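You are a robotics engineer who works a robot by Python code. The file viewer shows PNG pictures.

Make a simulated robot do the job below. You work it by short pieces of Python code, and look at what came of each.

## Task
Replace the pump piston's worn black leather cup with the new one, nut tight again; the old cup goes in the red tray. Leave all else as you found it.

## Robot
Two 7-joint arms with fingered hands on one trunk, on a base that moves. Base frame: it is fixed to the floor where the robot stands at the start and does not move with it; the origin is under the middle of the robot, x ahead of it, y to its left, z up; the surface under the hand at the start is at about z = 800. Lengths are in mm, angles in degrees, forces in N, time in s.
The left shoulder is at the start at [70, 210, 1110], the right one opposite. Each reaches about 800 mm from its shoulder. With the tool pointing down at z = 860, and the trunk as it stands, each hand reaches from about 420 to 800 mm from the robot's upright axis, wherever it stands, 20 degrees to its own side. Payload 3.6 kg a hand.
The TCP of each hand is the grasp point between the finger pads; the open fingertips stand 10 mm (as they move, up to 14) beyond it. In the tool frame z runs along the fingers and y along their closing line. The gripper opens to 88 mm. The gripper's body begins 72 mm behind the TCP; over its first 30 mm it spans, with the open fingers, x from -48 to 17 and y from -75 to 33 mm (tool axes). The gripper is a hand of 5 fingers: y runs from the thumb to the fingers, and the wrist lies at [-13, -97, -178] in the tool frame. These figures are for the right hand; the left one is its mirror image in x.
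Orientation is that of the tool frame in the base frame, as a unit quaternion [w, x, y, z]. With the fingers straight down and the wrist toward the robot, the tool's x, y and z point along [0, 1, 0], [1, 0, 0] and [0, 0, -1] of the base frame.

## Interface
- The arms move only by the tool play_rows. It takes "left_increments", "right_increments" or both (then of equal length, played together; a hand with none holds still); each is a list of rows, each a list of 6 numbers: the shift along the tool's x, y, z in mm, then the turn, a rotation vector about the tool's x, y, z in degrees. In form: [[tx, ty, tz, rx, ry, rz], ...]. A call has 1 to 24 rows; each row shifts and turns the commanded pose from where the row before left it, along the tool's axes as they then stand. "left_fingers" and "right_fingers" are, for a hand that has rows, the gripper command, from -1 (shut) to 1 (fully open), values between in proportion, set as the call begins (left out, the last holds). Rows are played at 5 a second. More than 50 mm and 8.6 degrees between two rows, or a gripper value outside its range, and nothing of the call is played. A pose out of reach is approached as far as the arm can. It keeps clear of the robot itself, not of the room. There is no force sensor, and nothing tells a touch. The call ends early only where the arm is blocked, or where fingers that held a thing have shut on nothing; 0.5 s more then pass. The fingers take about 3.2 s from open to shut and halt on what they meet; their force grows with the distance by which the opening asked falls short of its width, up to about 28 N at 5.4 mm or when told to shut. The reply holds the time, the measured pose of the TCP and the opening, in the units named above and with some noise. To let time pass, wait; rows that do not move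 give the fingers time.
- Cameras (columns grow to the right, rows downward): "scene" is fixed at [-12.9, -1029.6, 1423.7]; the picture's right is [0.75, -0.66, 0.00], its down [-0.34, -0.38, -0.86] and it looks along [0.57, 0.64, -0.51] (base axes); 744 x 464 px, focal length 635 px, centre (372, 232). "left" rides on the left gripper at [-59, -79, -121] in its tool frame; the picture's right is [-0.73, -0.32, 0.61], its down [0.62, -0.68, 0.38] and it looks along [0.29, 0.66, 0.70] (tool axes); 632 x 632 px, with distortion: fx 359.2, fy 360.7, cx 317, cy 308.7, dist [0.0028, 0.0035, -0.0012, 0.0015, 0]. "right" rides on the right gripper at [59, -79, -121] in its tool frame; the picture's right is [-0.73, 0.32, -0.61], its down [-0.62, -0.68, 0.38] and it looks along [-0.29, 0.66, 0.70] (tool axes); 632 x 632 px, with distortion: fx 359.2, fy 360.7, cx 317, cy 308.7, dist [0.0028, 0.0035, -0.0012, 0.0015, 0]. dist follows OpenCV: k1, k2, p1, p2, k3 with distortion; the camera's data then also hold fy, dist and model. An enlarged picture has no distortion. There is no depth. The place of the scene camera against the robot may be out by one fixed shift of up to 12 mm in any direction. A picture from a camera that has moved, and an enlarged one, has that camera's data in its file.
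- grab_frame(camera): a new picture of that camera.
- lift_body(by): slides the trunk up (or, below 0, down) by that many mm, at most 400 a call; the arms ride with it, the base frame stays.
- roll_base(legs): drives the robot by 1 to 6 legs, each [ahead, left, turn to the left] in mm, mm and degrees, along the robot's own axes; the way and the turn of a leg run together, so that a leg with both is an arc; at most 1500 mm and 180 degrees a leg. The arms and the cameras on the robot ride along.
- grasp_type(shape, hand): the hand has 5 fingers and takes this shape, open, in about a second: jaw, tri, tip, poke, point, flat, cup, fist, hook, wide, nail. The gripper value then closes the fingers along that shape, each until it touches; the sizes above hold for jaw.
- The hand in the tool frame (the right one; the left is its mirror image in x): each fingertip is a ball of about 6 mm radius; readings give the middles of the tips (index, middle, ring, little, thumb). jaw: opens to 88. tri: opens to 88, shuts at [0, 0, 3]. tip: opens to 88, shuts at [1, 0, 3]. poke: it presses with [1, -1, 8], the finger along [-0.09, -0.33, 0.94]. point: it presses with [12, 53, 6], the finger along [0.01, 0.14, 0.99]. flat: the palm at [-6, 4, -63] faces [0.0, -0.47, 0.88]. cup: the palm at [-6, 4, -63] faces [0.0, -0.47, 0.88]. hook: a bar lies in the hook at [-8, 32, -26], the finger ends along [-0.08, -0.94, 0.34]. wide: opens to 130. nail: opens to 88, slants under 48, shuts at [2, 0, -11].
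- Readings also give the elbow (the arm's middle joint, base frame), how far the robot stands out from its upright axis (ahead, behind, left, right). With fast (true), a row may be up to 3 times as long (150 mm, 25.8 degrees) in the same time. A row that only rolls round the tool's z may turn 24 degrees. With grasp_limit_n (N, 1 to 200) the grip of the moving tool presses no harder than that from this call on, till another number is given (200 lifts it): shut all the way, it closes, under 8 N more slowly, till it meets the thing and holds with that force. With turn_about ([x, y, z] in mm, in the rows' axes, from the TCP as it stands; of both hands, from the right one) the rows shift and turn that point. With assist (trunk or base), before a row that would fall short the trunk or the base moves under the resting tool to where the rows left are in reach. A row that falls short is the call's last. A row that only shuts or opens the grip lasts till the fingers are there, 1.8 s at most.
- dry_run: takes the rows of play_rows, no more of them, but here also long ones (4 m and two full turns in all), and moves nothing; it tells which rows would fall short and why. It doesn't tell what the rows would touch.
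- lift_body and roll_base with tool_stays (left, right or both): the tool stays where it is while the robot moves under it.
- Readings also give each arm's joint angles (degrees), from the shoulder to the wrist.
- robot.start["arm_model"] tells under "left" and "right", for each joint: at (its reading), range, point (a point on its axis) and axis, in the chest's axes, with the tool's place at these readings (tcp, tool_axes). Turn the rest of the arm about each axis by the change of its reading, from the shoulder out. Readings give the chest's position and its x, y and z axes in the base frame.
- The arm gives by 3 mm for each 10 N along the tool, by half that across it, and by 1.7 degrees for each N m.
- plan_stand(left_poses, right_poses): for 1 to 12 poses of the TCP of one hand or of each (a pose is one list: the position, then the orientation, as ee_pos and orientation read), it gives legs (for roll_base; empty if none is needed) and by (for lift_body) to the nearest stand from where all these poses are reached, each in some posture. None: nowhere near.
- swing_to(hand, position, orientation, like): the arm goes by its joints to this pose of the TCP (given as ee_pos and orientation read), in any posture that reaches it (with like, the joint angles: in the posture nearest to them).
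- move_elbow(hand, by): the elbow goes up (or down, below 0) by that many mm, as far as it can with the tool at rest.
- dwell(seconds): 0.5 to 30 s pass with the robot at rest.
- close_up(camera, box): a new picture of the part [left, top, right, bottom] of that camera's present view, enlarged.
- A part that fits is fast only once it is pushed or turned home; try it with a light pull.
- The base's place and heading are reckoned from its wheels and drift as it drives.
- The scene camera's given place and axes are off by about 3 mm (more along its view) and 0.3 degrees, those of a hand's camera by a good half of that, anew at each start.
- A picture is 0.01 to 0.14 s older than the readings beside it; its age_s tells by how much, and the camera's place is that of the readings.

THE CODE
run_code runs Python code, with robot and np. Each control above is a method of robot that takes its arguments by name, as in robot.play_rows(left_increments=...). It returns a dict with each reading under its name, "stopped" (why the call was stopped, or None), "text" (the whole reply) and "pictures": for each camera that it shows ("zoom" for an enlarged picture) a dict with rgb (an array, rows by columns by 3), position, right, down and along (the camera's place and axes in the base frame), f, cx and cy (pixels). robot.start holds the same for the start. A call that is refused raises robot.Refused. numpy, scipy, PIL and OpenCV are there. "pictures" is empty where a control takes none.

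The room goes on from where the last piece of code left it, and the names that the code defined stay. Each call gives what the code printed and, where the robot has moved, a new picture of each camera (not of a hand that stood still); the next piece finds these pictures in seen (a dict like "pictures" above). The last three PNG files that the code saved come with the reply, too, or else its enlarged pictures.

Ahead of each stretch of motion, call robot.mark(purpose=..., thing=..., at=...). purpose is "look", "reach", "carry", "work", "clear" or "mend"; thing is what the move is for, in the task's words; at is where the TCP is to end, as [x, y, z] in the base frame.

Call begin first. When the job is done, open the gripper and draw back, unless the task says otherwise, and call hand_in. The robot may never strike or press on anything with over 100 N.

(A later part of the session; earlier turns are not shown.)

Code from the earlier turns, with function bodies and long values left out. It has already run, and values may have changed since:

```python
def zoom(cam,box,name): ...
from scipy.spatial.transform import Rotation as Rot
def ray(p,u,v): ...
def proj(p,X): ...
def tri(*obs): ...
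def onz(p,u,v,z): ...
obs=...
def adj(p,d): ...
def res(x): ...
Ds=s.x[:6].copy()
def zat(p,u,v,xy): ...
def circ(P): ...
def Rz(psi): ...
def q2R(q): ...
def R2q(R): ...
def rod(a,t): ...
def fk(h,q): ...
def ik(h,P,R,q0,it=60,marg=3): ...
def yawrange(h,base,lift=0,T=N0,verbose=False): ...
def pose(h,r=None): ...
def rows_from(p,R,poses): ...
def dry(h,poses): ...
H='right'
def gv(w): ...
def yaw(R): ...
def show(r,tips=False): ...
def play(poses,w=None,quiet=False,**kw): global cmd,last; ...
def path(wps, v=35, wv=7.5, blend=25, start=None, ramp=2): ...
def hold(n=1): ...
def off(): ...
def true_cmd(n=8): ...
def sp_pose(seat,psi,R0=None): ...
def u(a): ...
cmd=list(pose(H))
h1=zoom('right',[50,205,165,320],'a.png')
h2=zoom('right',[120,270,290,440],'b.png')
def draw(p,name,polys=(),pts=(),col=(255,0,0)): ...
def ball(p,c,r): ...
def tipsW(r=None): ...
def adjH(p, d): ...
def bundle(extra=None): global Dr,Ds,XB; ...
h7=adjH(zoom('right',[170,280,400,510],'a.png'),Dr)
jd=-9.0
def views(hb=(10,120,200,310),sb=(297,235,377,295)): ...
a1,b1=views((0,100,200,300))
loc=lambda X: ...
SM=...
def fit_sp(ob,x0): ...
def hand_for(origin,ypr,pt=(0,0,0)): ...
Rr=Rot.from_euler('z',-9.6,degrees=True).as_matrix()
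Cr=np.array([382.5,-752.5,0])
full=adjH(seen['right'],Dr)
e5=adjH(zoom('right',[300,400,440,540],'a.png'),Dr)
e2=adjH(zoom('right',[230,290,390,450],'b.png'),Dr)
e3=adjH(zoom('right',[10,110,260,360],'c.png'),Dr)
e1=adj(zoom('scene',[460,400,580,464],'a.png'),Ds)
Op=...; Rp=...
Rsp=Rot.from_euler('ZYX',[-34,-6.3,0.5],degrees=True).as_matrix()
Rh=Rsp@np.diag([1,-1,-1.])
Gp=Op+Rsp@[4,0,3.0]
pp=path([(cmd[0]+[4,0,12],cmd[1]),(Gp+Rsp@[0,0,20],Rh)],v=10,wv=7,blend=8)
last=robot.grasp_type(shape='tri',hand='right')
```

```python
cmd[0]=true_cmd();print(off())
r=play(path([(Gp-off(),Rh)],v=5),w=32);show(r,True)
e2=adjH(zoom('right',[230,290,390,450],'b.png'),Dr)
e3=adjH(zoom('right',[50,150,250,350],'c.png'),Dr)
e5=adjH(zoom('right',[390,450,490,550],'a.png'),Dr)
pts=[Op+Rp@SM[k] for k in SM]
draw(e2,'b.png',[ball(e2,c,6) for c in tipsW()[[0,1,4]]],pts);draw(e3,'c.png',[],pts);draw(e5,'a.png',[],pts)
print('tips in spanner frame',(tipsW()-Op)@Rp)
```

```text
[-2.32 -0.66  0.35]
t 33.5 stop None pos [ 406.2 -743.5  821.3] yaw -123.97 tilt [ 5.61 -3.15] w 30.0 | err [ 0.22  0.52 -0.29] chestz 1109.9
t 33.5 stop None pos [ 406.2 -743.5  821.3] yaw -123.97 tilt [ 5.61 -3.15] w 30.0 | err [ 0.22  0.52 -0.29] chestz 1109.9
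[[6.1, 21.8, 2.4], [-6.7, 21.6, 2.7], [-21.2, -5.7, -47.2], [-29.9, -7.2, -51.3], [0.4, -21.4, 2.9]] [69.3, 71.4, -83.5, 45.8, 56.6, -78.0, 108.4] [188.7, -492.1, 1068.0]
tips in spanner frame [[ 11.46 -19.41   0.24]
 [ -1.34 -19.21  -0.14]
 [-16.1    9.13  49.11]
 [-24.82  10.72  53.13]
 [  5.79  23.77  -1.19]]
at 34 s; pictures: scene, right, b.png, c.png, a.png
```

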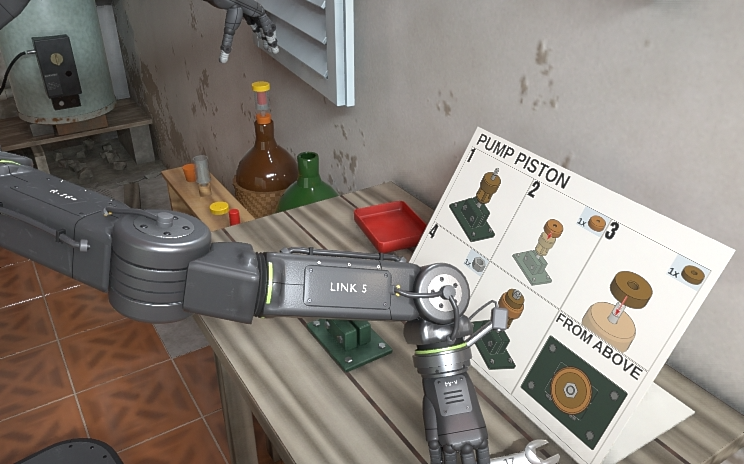

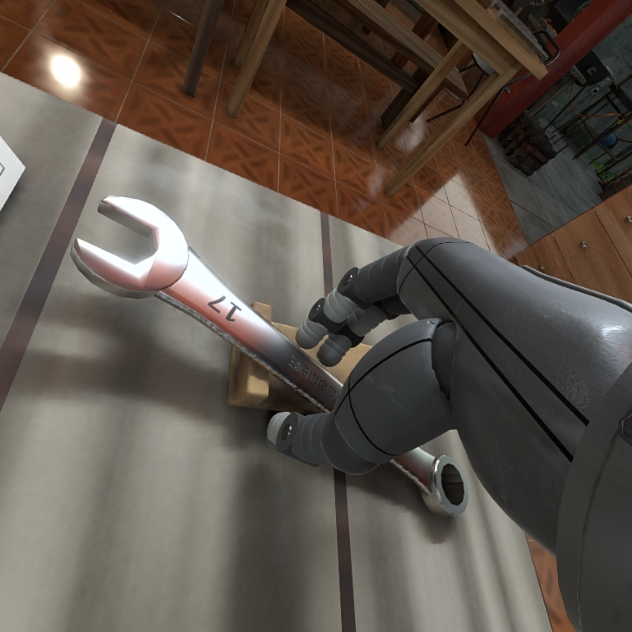

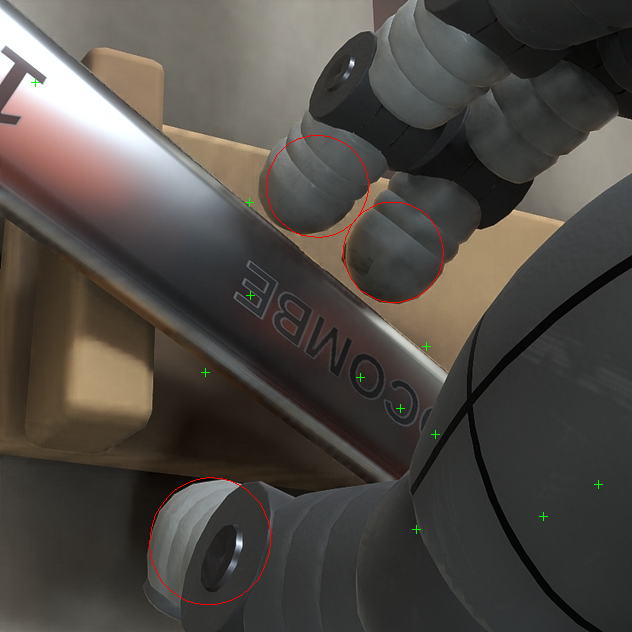

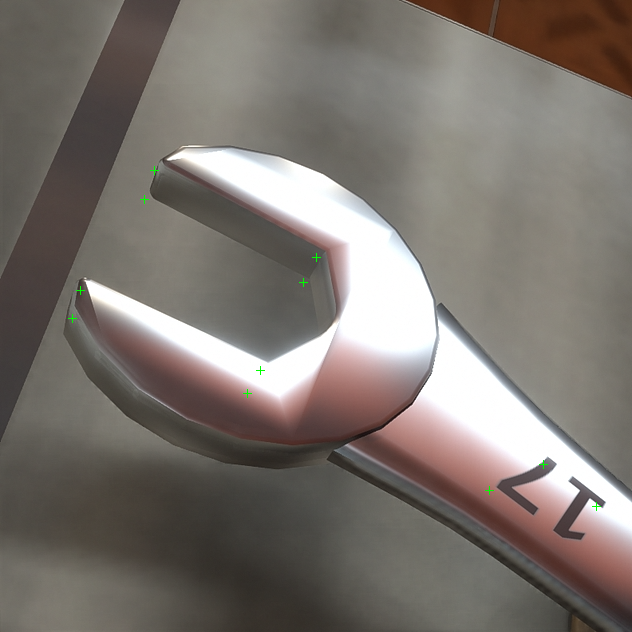

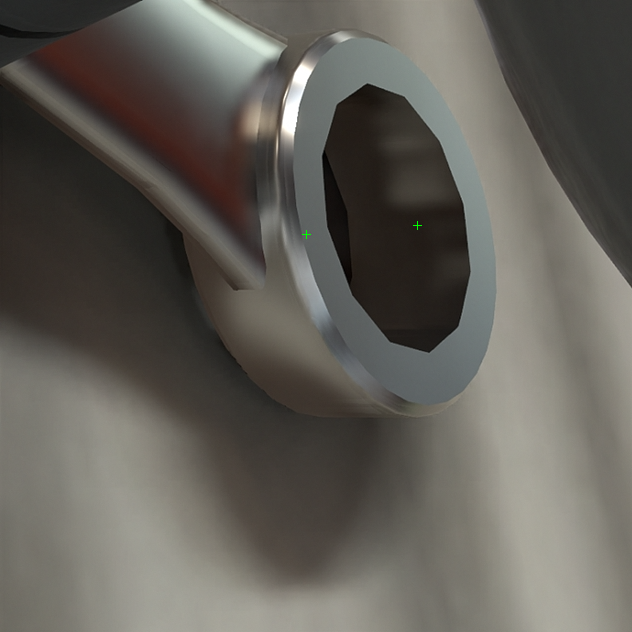

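```python
def unH(p,d):
    q=dict(p);C=np.array([p['right'],p['down'],p['along']]).T@Rot.from_rotvec(np.radians(d[3:])).as_matrix().T
    q['position']=p['position']-C@d[:3];q['right'],q['down'],q['along']=C.T;q['position']=q['position'].round(3);return q
def unS(p,d): return adj(p,-d)
def withpose(z,ref):
    q=dict(z)
    for k in('position','right','down','along'):q[k]=ref[k]
    return q
cu=lambda cam,box:robot.close_up(camera=cam,box=box)['pictures']['zoom']
fr=unH(full,Dr)
o2=withpose(cu('right',[230,290,390,450]),fr);o3=withpose(cu('right',[10,110,260,360]),fr);o5=withpose(cu('right',[300,400,440,540]),fr)
n2,n3,n5,n1=unH(e2,Dr),unH(e3,Dr),unH(e5,Dr),unS(e1,Ds)
obs['p_sev']=[('r',o3,387,417),('r',n3,498,484),('s',n1,334,423)]
obs['p_j1']=[('r',o3,216,304),('r',n3,268,362),('s',n1,466,369)]
obs['p_j2']=[('r',o3,283,209),('r',n3,324,249),('s',n1,524,438)]
obs['p_j0']=[('r',o3,89,233),('r',n3,87,279),('s',n1,548,330)]
obs['p_O']=[('r',o2,177,321),('r',n2,364,376)]
obs['p_E']=[('r',o2,68,215),('r',n2,256,292)]
obs['p_ring']=[('r',o5,451,427),('r',n5,396,217)]
a1r=unH(a1,Dr)
for k,uv in {2:(80,145),3:(175,207),4:(171,278),5:(66,293)}.items():obs['nut%d'%k].append(('r',a1r,*uv))
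bundle()
for n,P in XB.items():
    if n[:2] in('p_','nu','j1','cu','st'):print(n,P)
print('tips rel O',(tipsW()-XB['p_O'])@Rsp)
print('pitch',(XB['p_sev']-XB['p_O'])@Rsp,(XB['p_ring']-XB['p_O'])@Rsp,(XB['p_j1']-XB['p_O'])@Rsp,(XB['p_j2']-XB['p_O'])@Rsp)
```

```text
31.863324961310408
[[ 8.66 -8.98 -1.56  0.16 -0.3   0.05]
 [ 0.28 -2.24 -1.84  0.11 -0.08  0.12]
 [ 0.82  0.68  1.19 -0.02 -0.07  0.1 ]]
[2.27 1.93 2.51 0.14 0.14 0.12 0.73 0.51 0.8  0.1  0.11 0.12]
stud [ 460.54 -461.69  939.77]
cup [ 399.66 -261.    820.21]
nut0 [ 466.45 -454.47  938.44]
nut1 [ 469.94 -463.59  938.43]
nut2 [ 463.75 -471.25  938.36]
nut3 [ 454.   -469.64  938.37]
nut4 [ 450.57 -460.45  938.29]
nut5 [ 456.81 -452.9   938.34]
j1 [ 467.93 -762.83  825.62]
p_sev [ 449.8  -773.04  831.  ]
p_j1 [ 475.64 -783.47  834.54]
p_j2 [ 470.32 -800.16  834.85]
p_j0 [ 492.85 -789.03  836.49]
p_O [ 397.88 -742.84  822.38]
p_E [ 412.02 -751.9   825.08]
p_ring [ 323.12 -692.73  813.88]
tips rel O [[ 13.19 -17.71  -4.31]
 [  0.39 -17.51  -4.64]
 [-14.21   9.78  45.24]
 [-22.91  11.28  49.32]
 [  7.52  25.49  -4.8 ]]
pitch [60.51  4.01  1.95] [-90.39  -0.25   1.42] [87.98  9.82  2.43] [92.92 -7.    2.34]
at 34 s; pictures: 165_zoom.png, 166_zoom.png, 167_zoom.png
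```

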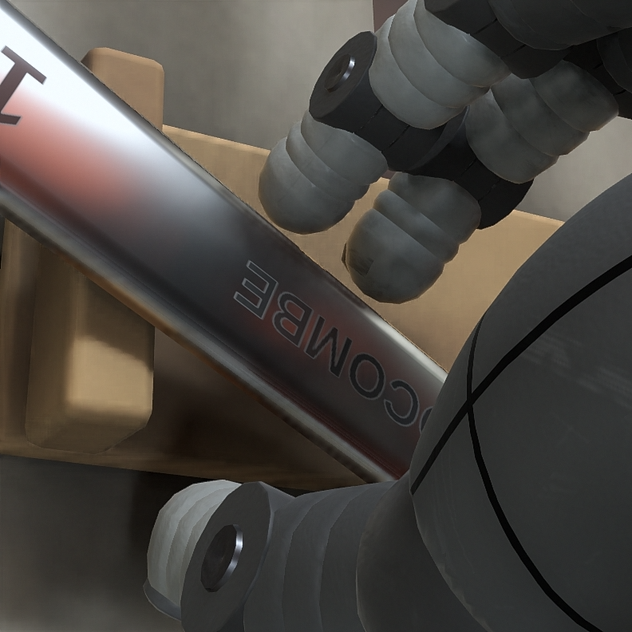

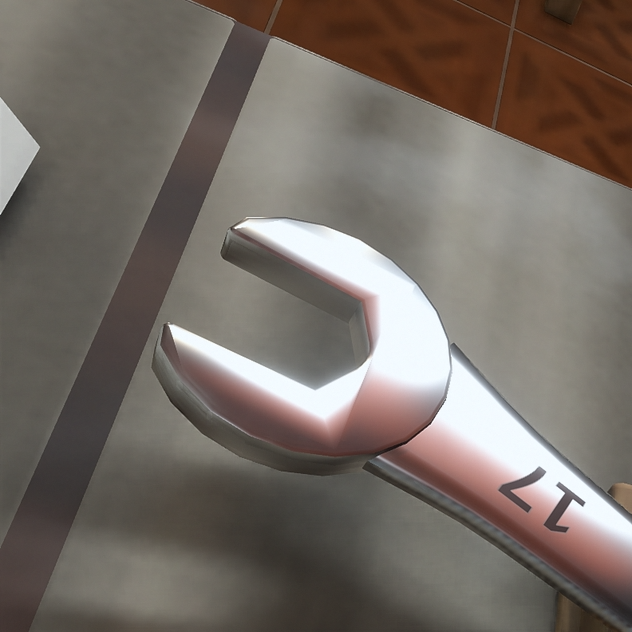

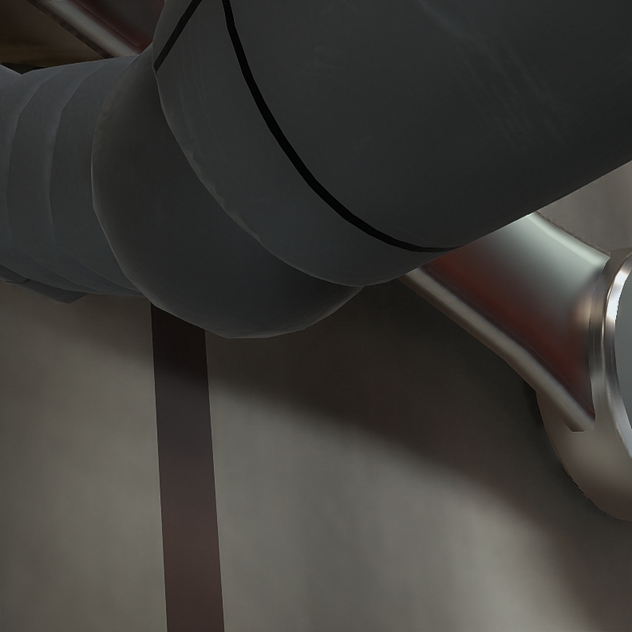

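```python
Dr_old=np.array([-0.57,-0.08,0.21,0.15,-0.14,0.21])
h7r=unH(h7,Dr_old)
p_,Rt=pose(H)
h7n=withpose(h7r,n2)
tipobs=[(n2,tipsW()[1],(393,252)),(n2,tipsW()[0],(311,183)),(h7n,p_+Rt@[4.8,27.0,2.8],(402,143)),(h7n,p_+Rt@[-9.1,27.0,2.7],(458,189))]
def ex(Xd,D):
    out=[]
    for p,P,uv in tipobs:
        q=adjH(p,D['r']);o,d=ray(q,*uv);e=(P-o)-d*((P-o)@d);out+=list(e/0.4)
    return out
print(np.array(ex(None,{'r':Dr_old})).reshape(-1,3)*.4,np.array(ex(None,{'r':Dr})).reshape(-1,3)*.4)
bundle(ex)
for n,P in XB.items():
    if n[:2] in('p_','nu','j1','cu','st','re'):print(n,P)
print('tips rel O',(tipsW()-XB['p_O'])@Rsp)
print('pitch',(XB['p_sev']-XB['p_O'])@Rsp,(XB['p_ring']-XB['p_O'])@Rsp,(XB['p_j1']-XB['p_O'])@Rsp,(XB['p_j2']-XB['p_O'])@Rsp)
```

```text
[[-0.04 -0.    0.03]
 [-0.68  0.47  0.24]
 [ 0.31 -0.41 -0.02]
 [ 0.08 -0.2   0.02]] [[ 0.84  1.45 -1.21]
 [ 0.06  2.03 -0.98]
 [ 1.07  1.15 -1.31]
 [ 0.97  1.26 -1.29]]
42.03389876297527
[[ 9.37 -7.85 -6.75  0.2  -0.43  0.12]
 [-0.41 -0.75 -0.48  0.08 -0.15  0.26]
 [ 0.22  0.52  0.49 -0.01 -0.01  0.07]]
[2.35 1.91 2.15 0.14 0.14 0.13 0.41 0.33 0.65 0.1  0.11 0.13]
stud [ 460.05 -461.77  937.74]
cup [ 400.06 -260.14  817.32]
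nut0 [ 465.98 -454.54  936.4 ]
nut1 [ 469.47 -463.67  936.39]
nut2 [ 463.29 -471.31  936.29]
nut3 [ 453.53 -469.7   936.29]
nut4 [ 450.11 -460.5   936.2 ]
nut5 [ 456.4  -452.95  936.22]
j1 [ 467.43 -762.05  824.47]
restc [ 435.38 -739.46  803.69]
p_sev [ 449.76 -772.02  829.36]
p_j1 [ 475.51 -782.43  833.03]
p_j2 [ 470.18 -799.08  833.32]
p_j0 [ 492.64 -787.99  835.07]
p_O [ 398.08 -741.75  820.76]
p_E [ 412.16 -750.82  823.47]
p_ring [ 323.53 -691.65  812.01]
tips rel O [[ 13.81 -18.71  -2.73]
 [  1.02 -18.51  -3.06]
 [-13.58   8.78  46.82]
 [-22.29  10.28  50.9 ]
 [  8.14  24.49  -3.23]]
pitch [60.36  3.83  1.96] [-90.24  -0.14   1.16] [87.76  9.6   2.57] [92.66 -7.19  2.47]
at 34 s; pictures: none, as the robot has not moved
```

```python
Rsp=Rot.from_euler('ZYX',[-34,-7.3,0],degrees=True).as_matrix();Rh=Rsp@np.diag([1,-1,-1.])
r=play([(cmd[0]+Rsp@[0,-2.8,0.7],Rh)])
print('tips rel O',(tipsW()-XB['p_O'])@Rsp)
zt=((tipsW()-XB['p_O'])@Rsp)[[0,1,4],2].mean()
if -3.4<zt<-1.6:
    r=play(hold(1),w=0,grasp_limit_n=9);show(r,True)
    print('tips rel O',(tipsW()-XB['p_O'])@Rsp)
def spviews():
    global e2,e3,e5
    e2=adjH(zoom('right',[230,290,390,450],'b.png'),Dr)
    e3=adjH(zoom('right',[50,150,250,350],'c.png'),Dr)
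    e5=adjH(zoom('right',[390,450,490,550],'a.png'),Dr)
spviews()
```

```text
t 34.1 stop None pos [ 403.2 -744.7  821.8] yaw -123.91 tilt [ 5.9  -4.19] w 31.0 | err [-1.14  1.6  -0.48] chestz 1109.9
tips rel O [[ 12.12 -21.37  -2.06]
 [ -0.68 -21.2   -2.35]
 [-15.19   6.22  47.48]
 [-25.19   7.42  52.69]
 [  6.42  24.51  -2.59]]
t 35.7 stop None pos [ 403.5 -744.5  821.4] yaw -123.91 tilt [ 5.9  -4.19] w 13.3 | err [-0.84  1.8  -0.88] chestz 1109.9
t 35.7 stop None pos [ 403.5 -744.5  821.4] yaw -123.91 tilt [ 5.9  -4.19] w 13.3 | err [-0.84  1.8  -0.88] chestz 1109.9
[[7.4, 12.9, 4.4], [-7.7, 12.0, 4.3], [-21.1, -6.5, -49.9], [-29.5, -6.9, -54.8], [-0.9, -12.5, 2.5]] [68.9, 72.2, -83.6, 47.3, 55.9, -77.7, 109.8] [182.9, -494.8, 1068.4]
tips rel O [[ 13.48 -12.14  -4.5 ]
 [ -1.62 -11.28  -4.39]
 [-15.01   7.36  49.77]
 [-23.4    7.76  54.67]
 [  5.13  13.24  -2.67]]
at 36 s; pictures: scene, right, b.png, c.png, a.png
```

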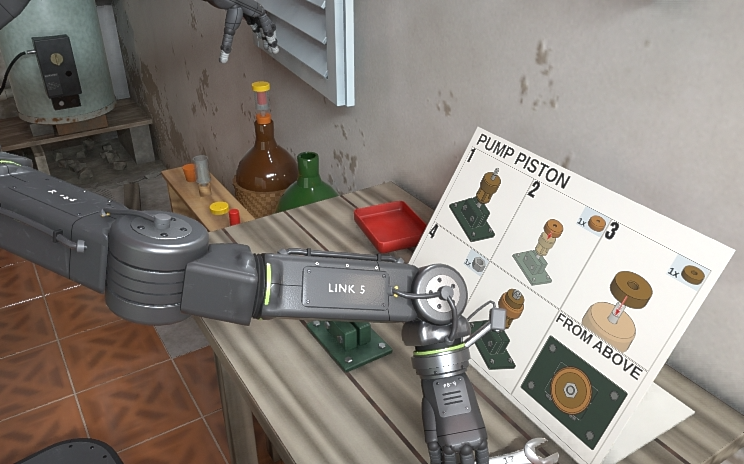

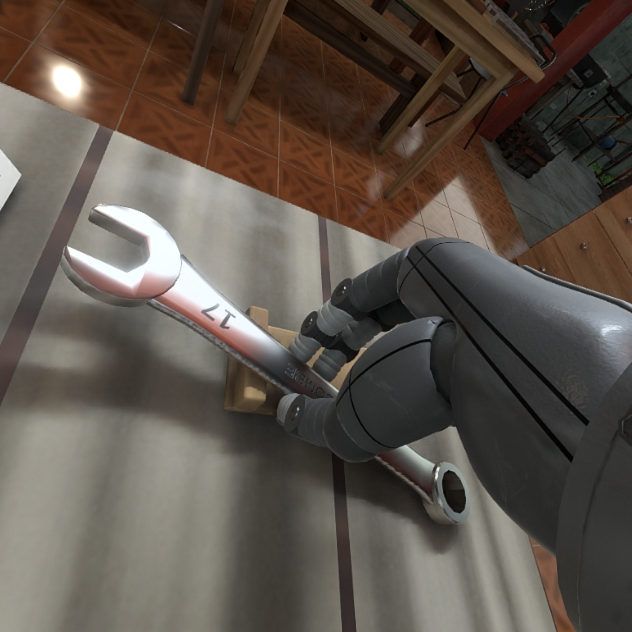

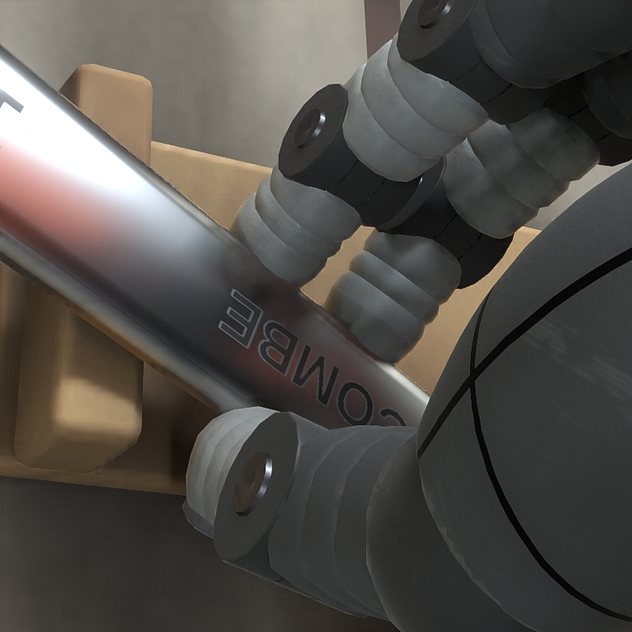

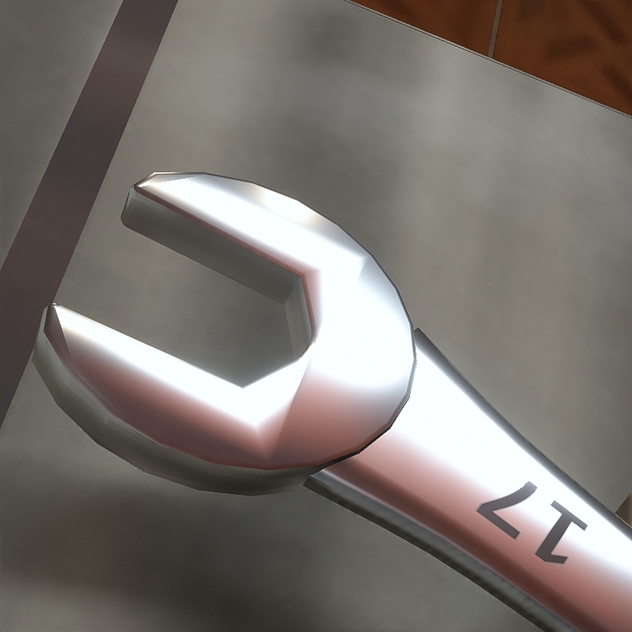

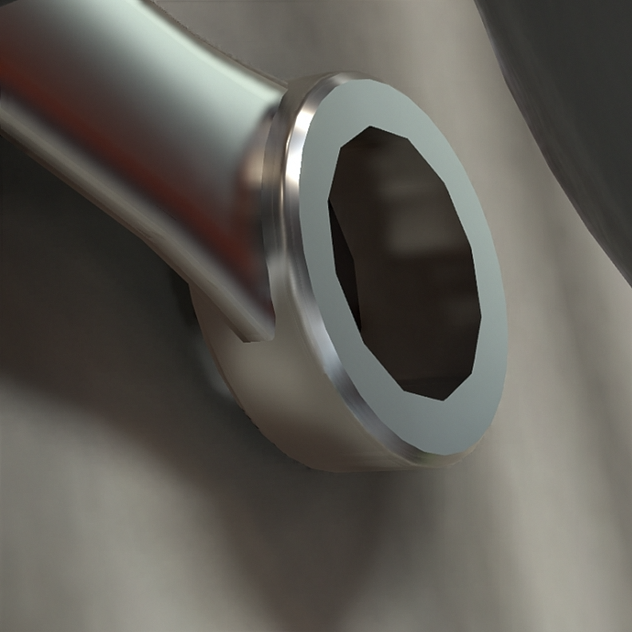

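```python
robot.mark(purpose='carry',thing='spanner to the nut',at=[372,-425,936])
r=play(path([(cmd[0]+[0,0,8],cmd[1]),(cmd[0]+[-3,3,18],Rz(-118))],v=5,wv=3,blend=4));show(r,True)
spviews()
```

```text
t 37.4 stop None pos [ 401.6 -743.   840.2] yaw -118.13 tilt [-0.19  0.17] w 13.0 | err [ 0.26  0.3  -0.08] chestz 1109.5
t 37.4 stop None pos [ 401.6 -743.   840.2] yaw -118.13 tilt [-0.19  0.17] w 13.0 | err [ 0.26  0.3  -0.08] chestz 1109.5
[[7.2, 12.7, 3.7], [-7.7, 12.0, 4.3], [-21.0, -4.4, -54.5], [-31.5, -4.8, -59.8], [-0.9, -12.5, 2.5]] [72.4, 70.8, -82.9, 43.7, 55.5, -81.6, 96.7] [192.6, -489.0, 1075.0]
at 37 s; pictures: scene, right, b.png, c.png, a.png
```

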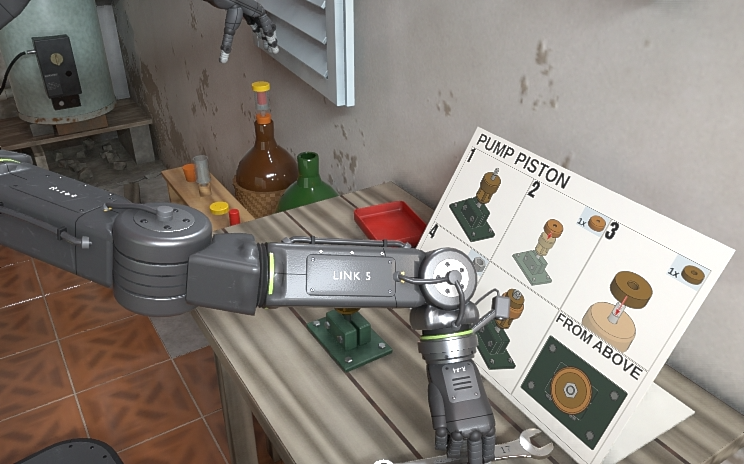

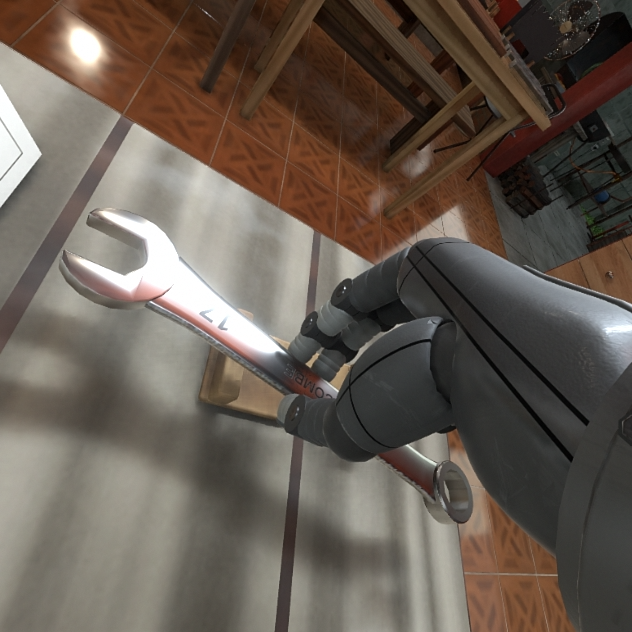

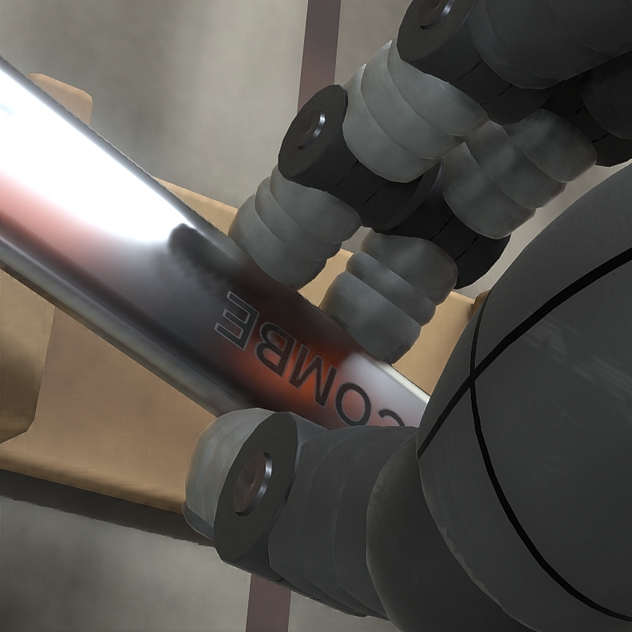

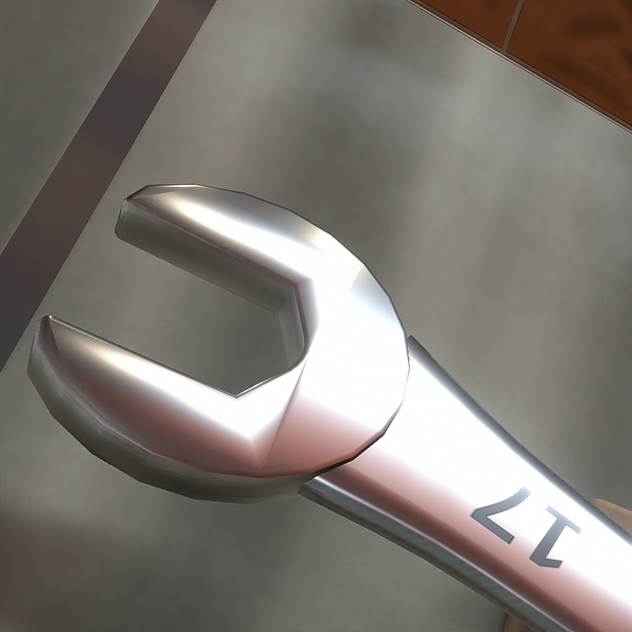

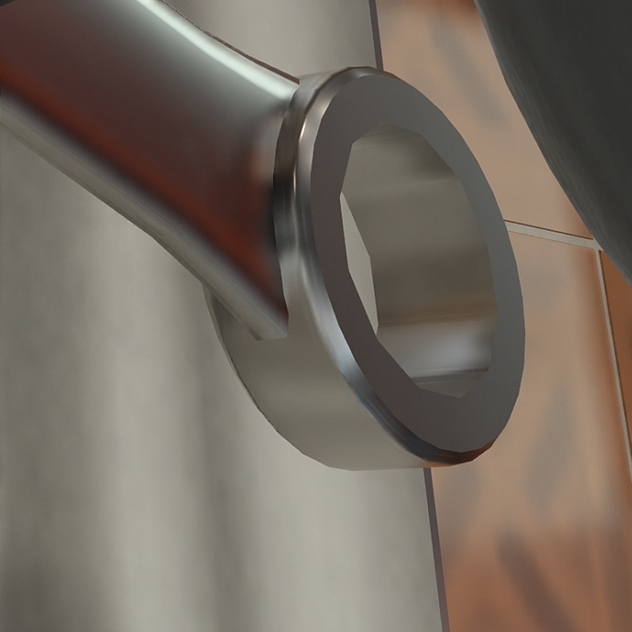

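```python
# refresh spanner model with the present calibration
h1a=adjH(h1,Dr);h2a=adjH(h2,Dr);zt=824.4
A_=onz(h2a,163,117,zt);B_=onz(h2a,541,419,zt);hd=np.degrees(np.arctan2(*(A_-B_)[1::-1]))
Rs0=Rot.from_euler('z',hd,degrees=True).as_matrix();Os=onz(h2a,415,319,zt)-[0,0,3.0]
SM={k:loc(onz(h1a,*uv,zt)) for k,uv in dict(j0=(104,279),j1=(296,368),j2=(374,244),j3=(195,147),sev=(554,510),sevb=(627,484)).items()}
SM.update({k:loc(onz(h2a,*uv,zt)) for k,uv in dict(E=(341,262),O=(415,319),D=(466,360)).items()})
SM['ringT']=np.array([-90.2,0,6.0])
for k in('j0','j1','j2','j3'):SM[k+'b']=SM[k]*[1,1,-1]
print(SM)
e1=adj(zoom('scene',[490,412,570,464],'a.png'),Ds)
```

```text
{'j0': array([103.95,  14.28,   3.  ]), 'j1': array([86.61,  9.13,  3.  ]), 'j2': array([91.67, -7.82,  3.  ]), 'j3': array([109.6,  -3.4,   3. ]), 'sev': array([59.29,  3.61,  3.  ]), 'sevb': array([55.98, -4.42,  3.  ]), 'E': array([15.98,  0.31,  3.  ]), 'O': array([0., 0., 3.]), 'D': array([-11.54,   0.04,   3.  ]), 'ringT': array([-90.2,   0. ,   6. ]), 'j0b': array([103.95,  14.28,  -3.  ]), 'j1b': array([86.61,  9.13, -3.  ]), 'j2b': array([91.67, -7.82, -3.  ]), 'j3b': array([109.6,  -3.4,  -3. ])}
at 37 s; pictures: a.png
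```

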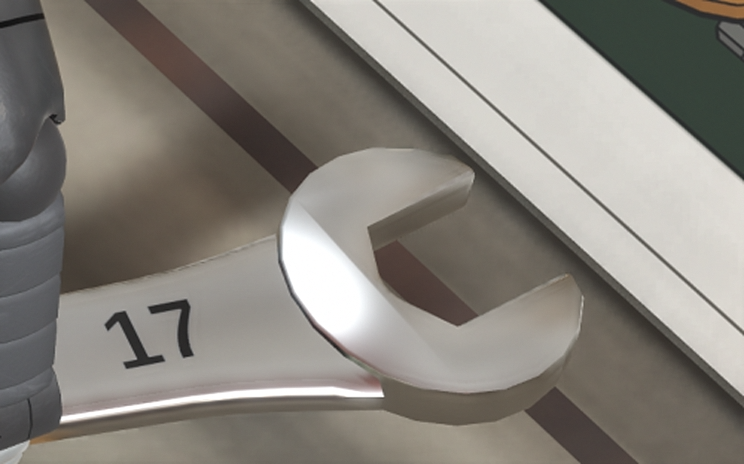

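```python
Op,Rp=fit_sp([(e3,'sev',(472,517)),(e3,'sevb',(526,491)),(e3,'j1',(236,397)),(e3,'j0',(50,317)),(e3,'j2',(296,286)),(e2,'O',(354,404)),(e2,'E',(237,320)),(e1,'j0',(471,170)),(e1,'j1',(368,226)),(e1,'j2',(458,326)),(e1,'j3',(567,276)),(e1,'sev',(189,300)),(e5,'ringT',(419,261))],np.r_[398,-741,837,0,0,-0.5])
seatS=(SM['j1']+SM['j2'])/2+5.1*u(15);seatS[2]=0;print(seatS)
p_,Rt=pose(H);spO=Rt.T@(Op-p_);spR=Rt.T@Rp
print('tips in spanner frame',(tipsW()-Op)@Rp)
N0=np.mean([XB['nut%d'%k] for k in range(6)],0);NT=N0[2];N0[2]=NT-4;print(N0)
def jaw_at(seat,jd,pitch=0,roll=0): return hand_for(seat,(jd-15,pitch,roll),seatS)
cmd[0]=true_cmd()
wp=[jaw_at([455,-740,930],-10),jaw_at(N0-55*u(jd)+[0,-80,32],jd),jaw_at(N0-36*u(jd)+[0,0,7],jd)]
pp=path(wp,v=22,blend=50,ramp=3)
print(len(pp),dry(H,pp+[jaw_at(N0,jd)]))
```

```text
res [-1.1 -2.7 -0.6 -2.9  2.2 -1.4  4.8 -0.1 -2.2 -1.4 -7.5 -1.5 -2.9  1.9 -3.2  2.4 -4.5 -0.2 -1.4  0.3  1.4 -1.3 -2.6 -4.1  2.  -0.7]
origin [ 397.23 -737.93  838.01] yaw,pitch,roll [-28.     1.08   4.05]
in tool [-6.24 -2.41  2.22] 
 [[ 1.   -0.    0.01]
 [-0.   -1.    0.07]
 [ 0.01 -0.07 -1.  ]]
[94.07  1.97  0.  ]
tips in spanner frame [[ 13.42 -15.19  -0.23]
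 [ -1.47 -14.52  -1.1 ]
 [-15.58   5.95  56.22]
 [-26.16   6.73  61.32]
 [  5.36  10.04  -0.91]]
[ 459.8  -462.11  932.3 ]
21 right hand would fall short: row 5, 6, 7, 8, 9, 10, 11, 12, 13, 14, 15, 16, 17, 18, 19, 21 (row 5: joint 3, 6 at its end (1 is at the shoulder); short by 19.0 mm and 1.0 degrees; another posture of the arm reaches the last pose; with assist the robot looks for a place from which the rows are in reach)
right fingertips at the last pose, as now bent (base frame): [[377.0, -444.0, 931.0], [365.0, -439.0, 931.0], [359.0, -414.0, 988.0], [350.0, -409.0, 992.0], [381.0, -419.0, 931.0]]
at 37 s; pictures: scene
```

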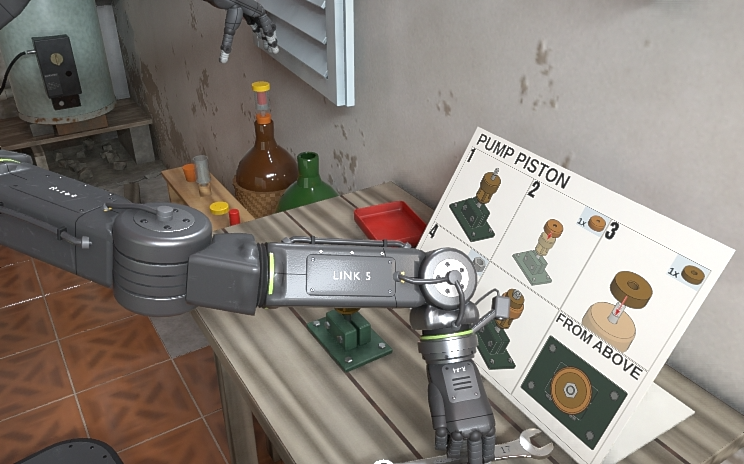

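```python
for jm in(10,25,40):
    wp=[jaw_at([465,-700,915],jm),jaw_at([430,-560,965],jm),jaw_at(N0-36*u(jd)+[0,0,7],jd)]
    pp=path(wp,v=24,blend=50,ramp=3)
    print(jm,len(pp),dry(H,(pp+[jaw_at(N0,jd),jaw_at(N0,jd+60)])[:24]).split('\n')[0])
j2=jd+60
wp=[jaw_at([470,-720,920],10),jaw_at(N0-70*u(j2)+[0,0,25],j2),jaw_at(N0-36*u(j2)+[0,0,7],j2)]
pp=path(wp,v=22,blend=50,ramp=3)
print(len(pp),dry(H,(pp+[jaw_at(N0,j2),jaw_at(N0,j2+60)])[:24]).split('\n')[0])
```

```text
10 19 right hand would fall short: row 5, 6, 7, 8, 9, 10, 11, 12, 13, 14, 15, 16, 17, 18, 19, 20, 21 (row 5: joint 3, 6 at its end (1 is at the shoulder); short by 18.0 mm and 4.0 degrees; another posture of the arm reaches the last pose; with assist the robot looks for a place from which the rows are in reach)
25 21 every row is in reach
40 24 every row is in reach
16 right hand would fall short: row 5, 6, 7, 8, 9, 10, 11, 12, 13, 14, 15, 16, 17, 18 (row 5: joint 6 at its end (1 is at the shoulder); short by 5.0 mm and 1.0 degrees; another posture of the arm reaches the last pose; with assist the robot looks for a place from which the rows are in reach)
at 37 s; pictures: scene
```

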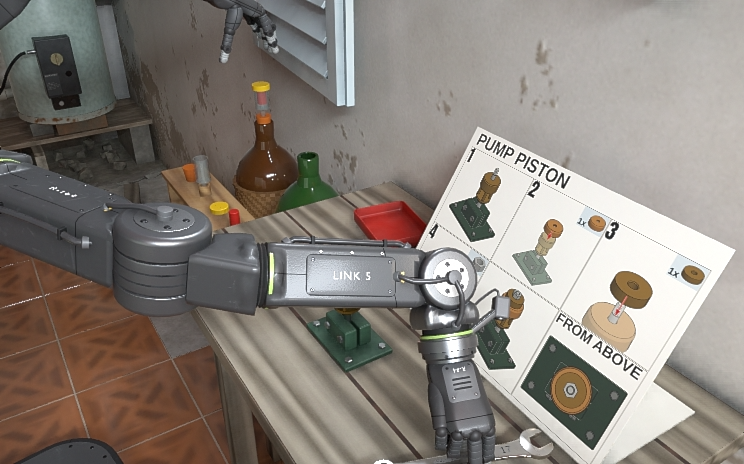

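```python
wp=[jaw_at([468,-700,890],32),jaw_at([428,-560,968],25),jaw_at(N0-38*u(jd)+[0,0,8],jd)]
pp=path(wp,v=24,wv=7,blend=40,ramp=3)
t=dry(H,pp[:24]).split('\n')[0];print(len(pp),t)
if t.startswith('every'):
    r=play(pp);show(r,True)
    a1,b1=views((0,110,210,320),(280,235,380,297))
    e5=adjH(zoom('right',[390,450,490,550],'c.png'),Dr)
```

```text
23 every row is in reach
t 42.6 stop None pos [ 338.4 -424.   943. ] yaw -113.82 tilt [-0.96 -4.01] w 14.3 | err [-1.87  0.29  0.23] chestz 1111.0
t 42.6 stop None pos [ 338.4 -424.   943. ] yaw -113.82 tilt [-0.96 -4.01] w 14.3 | err [-1.87  0.29  0.23] chestz 1111.0
[[8.3, 12.4, 3.3], [-6.8, 10.8, 2.9], [-22.3, -4.1, -55.0], [-31.5, -4.8, -59.8], [1.3, -14.5, 2.0]] [-20.1, 142.8, -4.0, 128.2, 99.1, -76.5, 158.2] [181.6, -397.9, 1327.9]
at 43 s; pictures: scene, right, a.png, b.png, c.png
```

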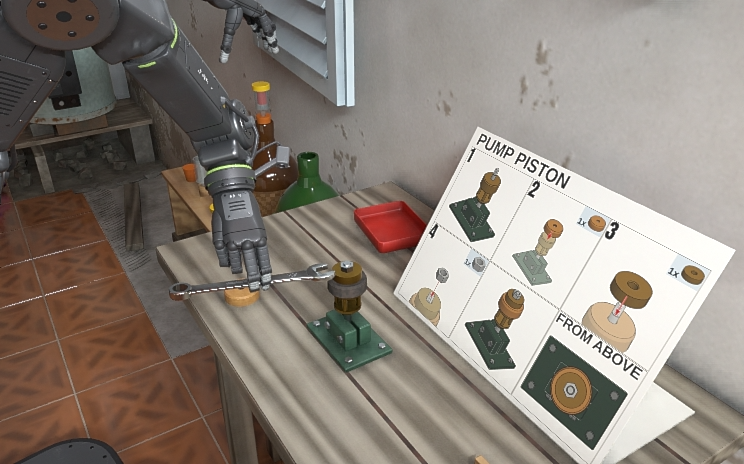

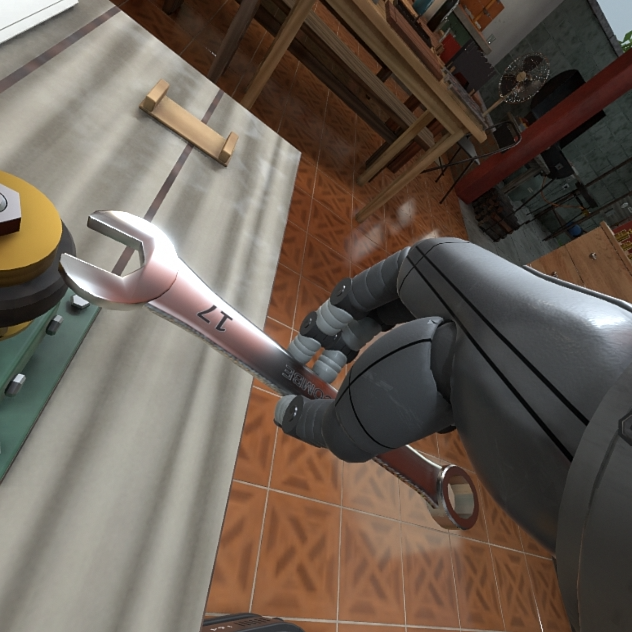

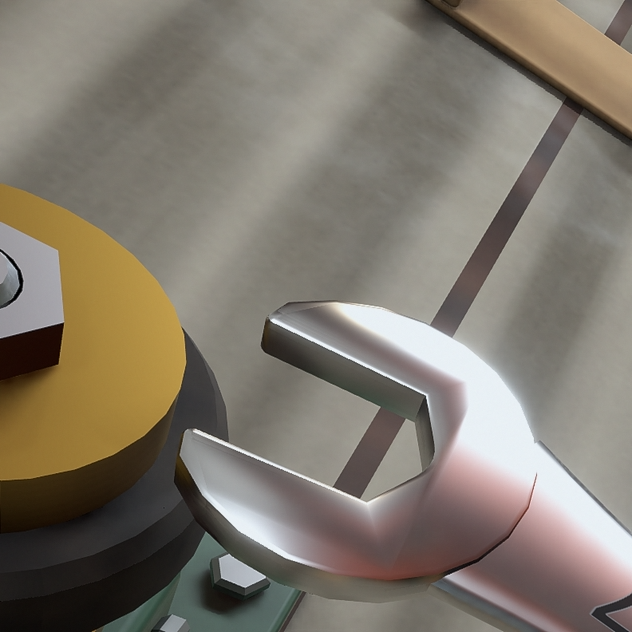

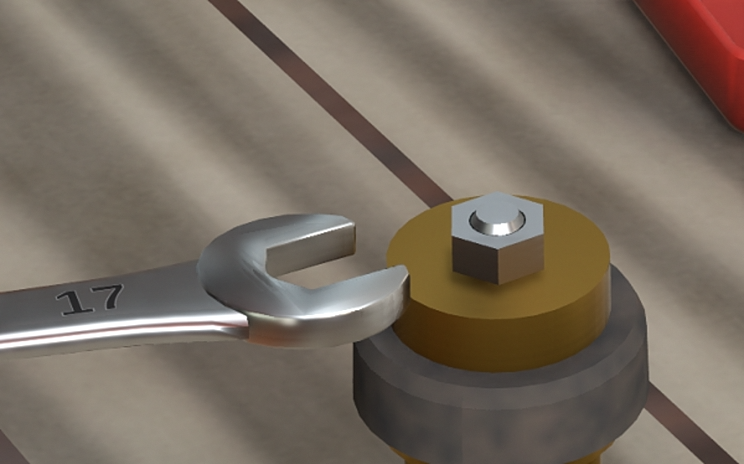

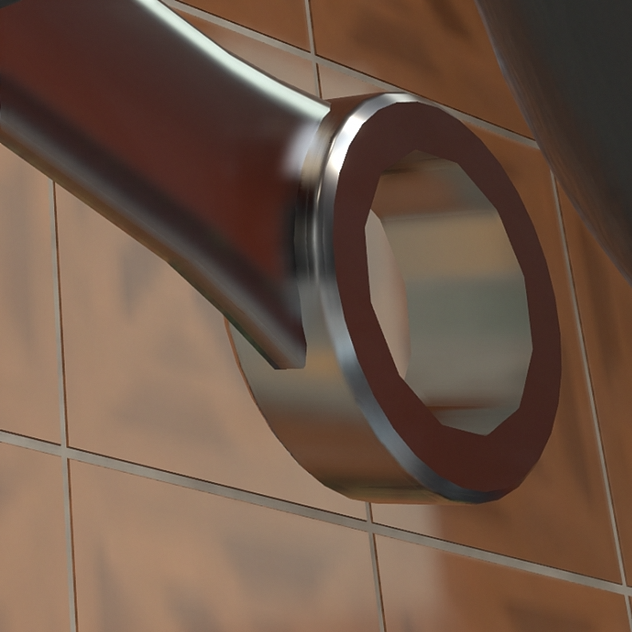

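```python
rb=adj(zoom('scene',[160,275,210,306],'a.png'),Ds)
print('nut3',tri((a1,59,250),(b1,498,249)),XB['nut3']);print('nut4',tri((a1,64,323),(b1,452,236)),XB['nut4']);print('nut4b',tri((a1,59,364),(b1,453,271)))
J={k:tri((a1,*a),(b1,*b)) for k,a,b in[('j0',(193,431),(352,222)),('j1',(367,501),(266,248)),('j2',(427,396),(308,290)),('j3',(270,318),(402,266))]}
print(J)
Op,Rp=fit_sp([(a1,'sev',(593,614)),(a1,'j1',(367,501)),(a1,'j0',(193,431)),(a1,'j2',(427,396)),(b1,'j0',(352,222)),(b1,'j1',(266,248)),(b1,'j2',(308,290)),(b1,'j3',(404,266)),(b1,'sev',(124,285)),(e5,'ringT',(449,293))],np.r_[338,-424,940,0,0,-0.42])
print(Op+Rp@seatS)
draw(rb,'a.png',[],[Op+Rp@SM['ringT']])
```

```text
nut3 (array([ 453.57, -470.27,  936.68]), [0.33, 0.33]) [ 453.53 -469.7   936.29]
nut4 (array([ 450.15, -461.01,  936.42]), [0.31, 0.31]) [ 450.11 -460.5   936.2 ]
nut4b (array([ 450.14, -461.05,  928.66]), [0.3, 0.3])
{'j0': (array([ 435.42, -449.99,  940.36]), [0.25, 0.25]), 'j1': (array([ 417.43, -447.62,  941.21]), [0.23, 0.23]), 'j2': (array([ 414.3 , -464.73,  942.17]), [0.5, 0.5]), 'j3': (array([ 432.73, -468.39,  941.1 ]), [0.38, 0.38])}
res [-3.5 -0.4  2.1  2.5  4.8  1.2 -1.1  1.2  1.   0.   0.5 -0.6  5.8 -0.3  1.2 -1.  -0.1 -3.6 -0.1 -0. ]
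origin [ 334.9  -419.24  941.52] yaw,pitch,roll [-25.05   1.87  -2.98]
in tool [-5.14 -3.04  1.2 ] 
 [[ 1.    0.02  0.05]
 [ 0.02 -1.    0.02]
 [ 0.05 -0.02 -1.  ]]
[ 420.91 -457.26  938.35]
at 43 s; pictures: a.png
```

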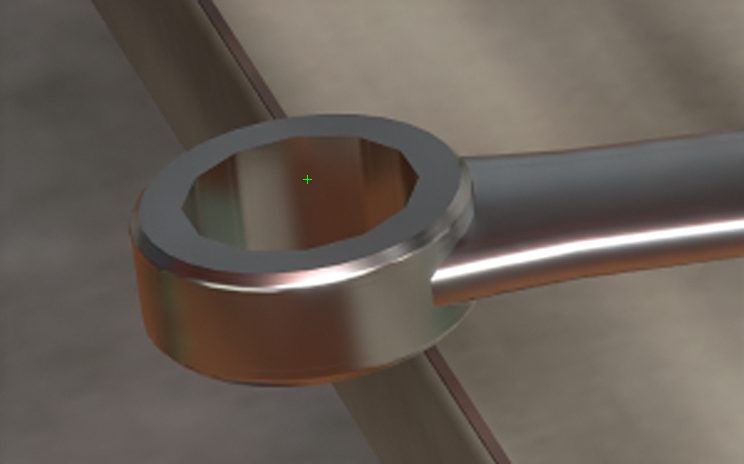

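```python
def upd():
    global spO,spR
    p_,Rt=pose(H);spO=Rt.T@(Op-p_);spR=Rt.T@Rp
upd()
N1=np.array([459.85,-462.6,933.1])
tg=jaw_at(N1-22*u(jd),jd)
tc=true_cmd();print('true cmd',tc-cmd[0],'meas-true',pose(H)[0]-tc);cmd[0]=tc
r=play(path([(tg[0]-off()*0.5,tg[1])],v=8));print(pose(H)[0]-tg[0])
a1,b1=views((0,110,210,320),(295,240,375,290))
e5=adjH(zoom('right',[390,450,490,550],'c.png'),Dr)
```

```text
true cmd [-1.05 -0.23  0.24] meas-true [-0.82  0.53 -0.01]
t 44.7 stop None pos [ 353.8 -427.8  935. ] yaw -112.54 tilt [ 2.25 -2.2 ] w 13.2 | err [-1.5  -0.09  0.4 ] chestz 1111.0
[-1.09 -0.35  0.4 ]
at 45 s; pictures: scene, right, a.png, b.png, c.png
```

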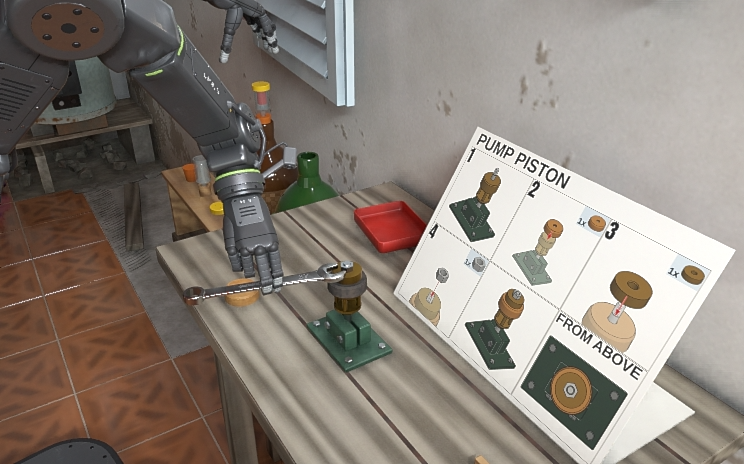

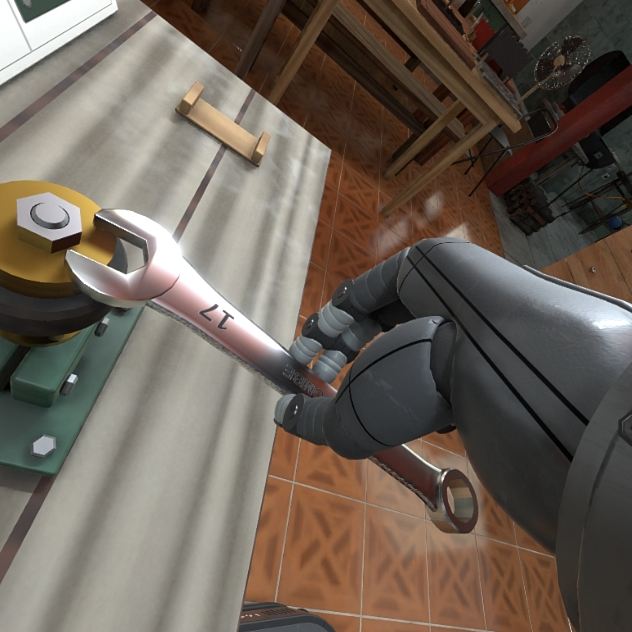

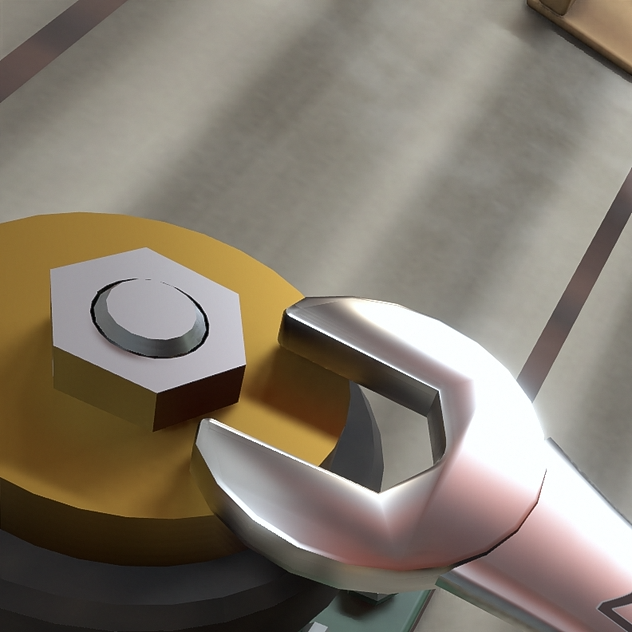

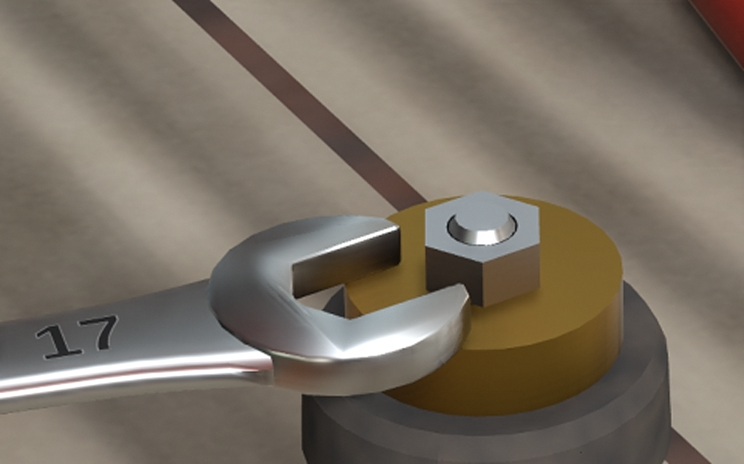

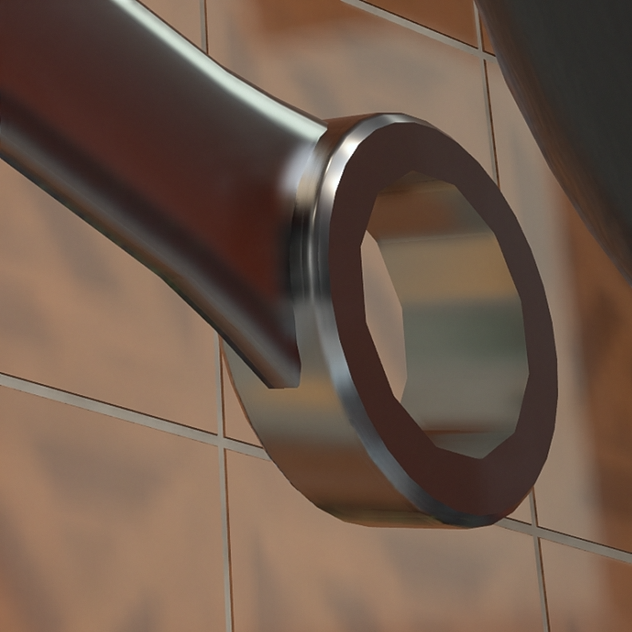

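```python
NP=np.array([tri((a1,*a),(b1,*b))[0] for a,b in[((53,346),(482,191)),((50,269),(539,207)),((147,248),(540,243)),((238,293),(483,262)),((245,365),(425,246)),((156,393),(425,210))]])
Nc=NP.mean(0);Rj=Rot.from_euler('z',jd,degrees=True).as_matrix();print(Nc,(NP-Nc)@Rj)
for k,a,b in[('j0',(209,419),(397,226)),('j1',(381,494),(292,264)),('j2',(439,390),(345,318)),('j3',(286,311),(462,285))]:print(k,(tri((a1,*a),(b1,*b))[0]-Nc)@Rj)
Op,Rp=fit_sp([(a1,'sev',(598,609)),(a1,'j1',(381,494)),(a1,'j0',(209,419)),(a1,'j2',(439,390)),(b1,'j0',(397,226)),(b1,'j1',(292,264)),(b1,'j2',(345,318)),(b1,'j3',(464,285)),(b1,'sev',(120,316)),(e5,'ringT',(444,315))],np.r_[338,-424,940,0,0,-0.42])
print((Op+Rp@seatS-Nc)@Rj)
```

```text
[ 460.54 -461.37  935.56] [[ 4.94  8.5  -0.04]
 [ 9.83 -0.07  0.1 ]
 [ 4.83 -8.56  0.04]
 [-4.89 -8.54  0.12]
 [-9.81  0.11 -0.15]
 [-4.89  8.55 -0.07]]
j0 [-10.02   8.18  -0.98]
j1 [-28.39   7.67  -1.12]
j2 [-28.53  -9.53  -0.69]
j3 [ -9.58 -10.39  -1.25]
res [-2.  -1.5 -0.8  0.3  4.   1.7 -0.5  0.7 -0.6  1.  -0.7 -0.6  6.6  1.3 -1.3 -1.2 -2.1 -3.3 -0.3  0.1]
origin [ 351.2  -421.37  931.37] yaw,pitch,roll [-24.68  -0.06  -0.04]
in tool [-5.04 -5.02  3.27] 
 [[ 1.    0.04  0.05]
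 [ 0.04 -1.    0.02]
 [ 0.05 -0.02 -1.  ]]
[-23.14  -1.11  -4.09]
at 45 s; pictures: none, as the robot has not moved
```

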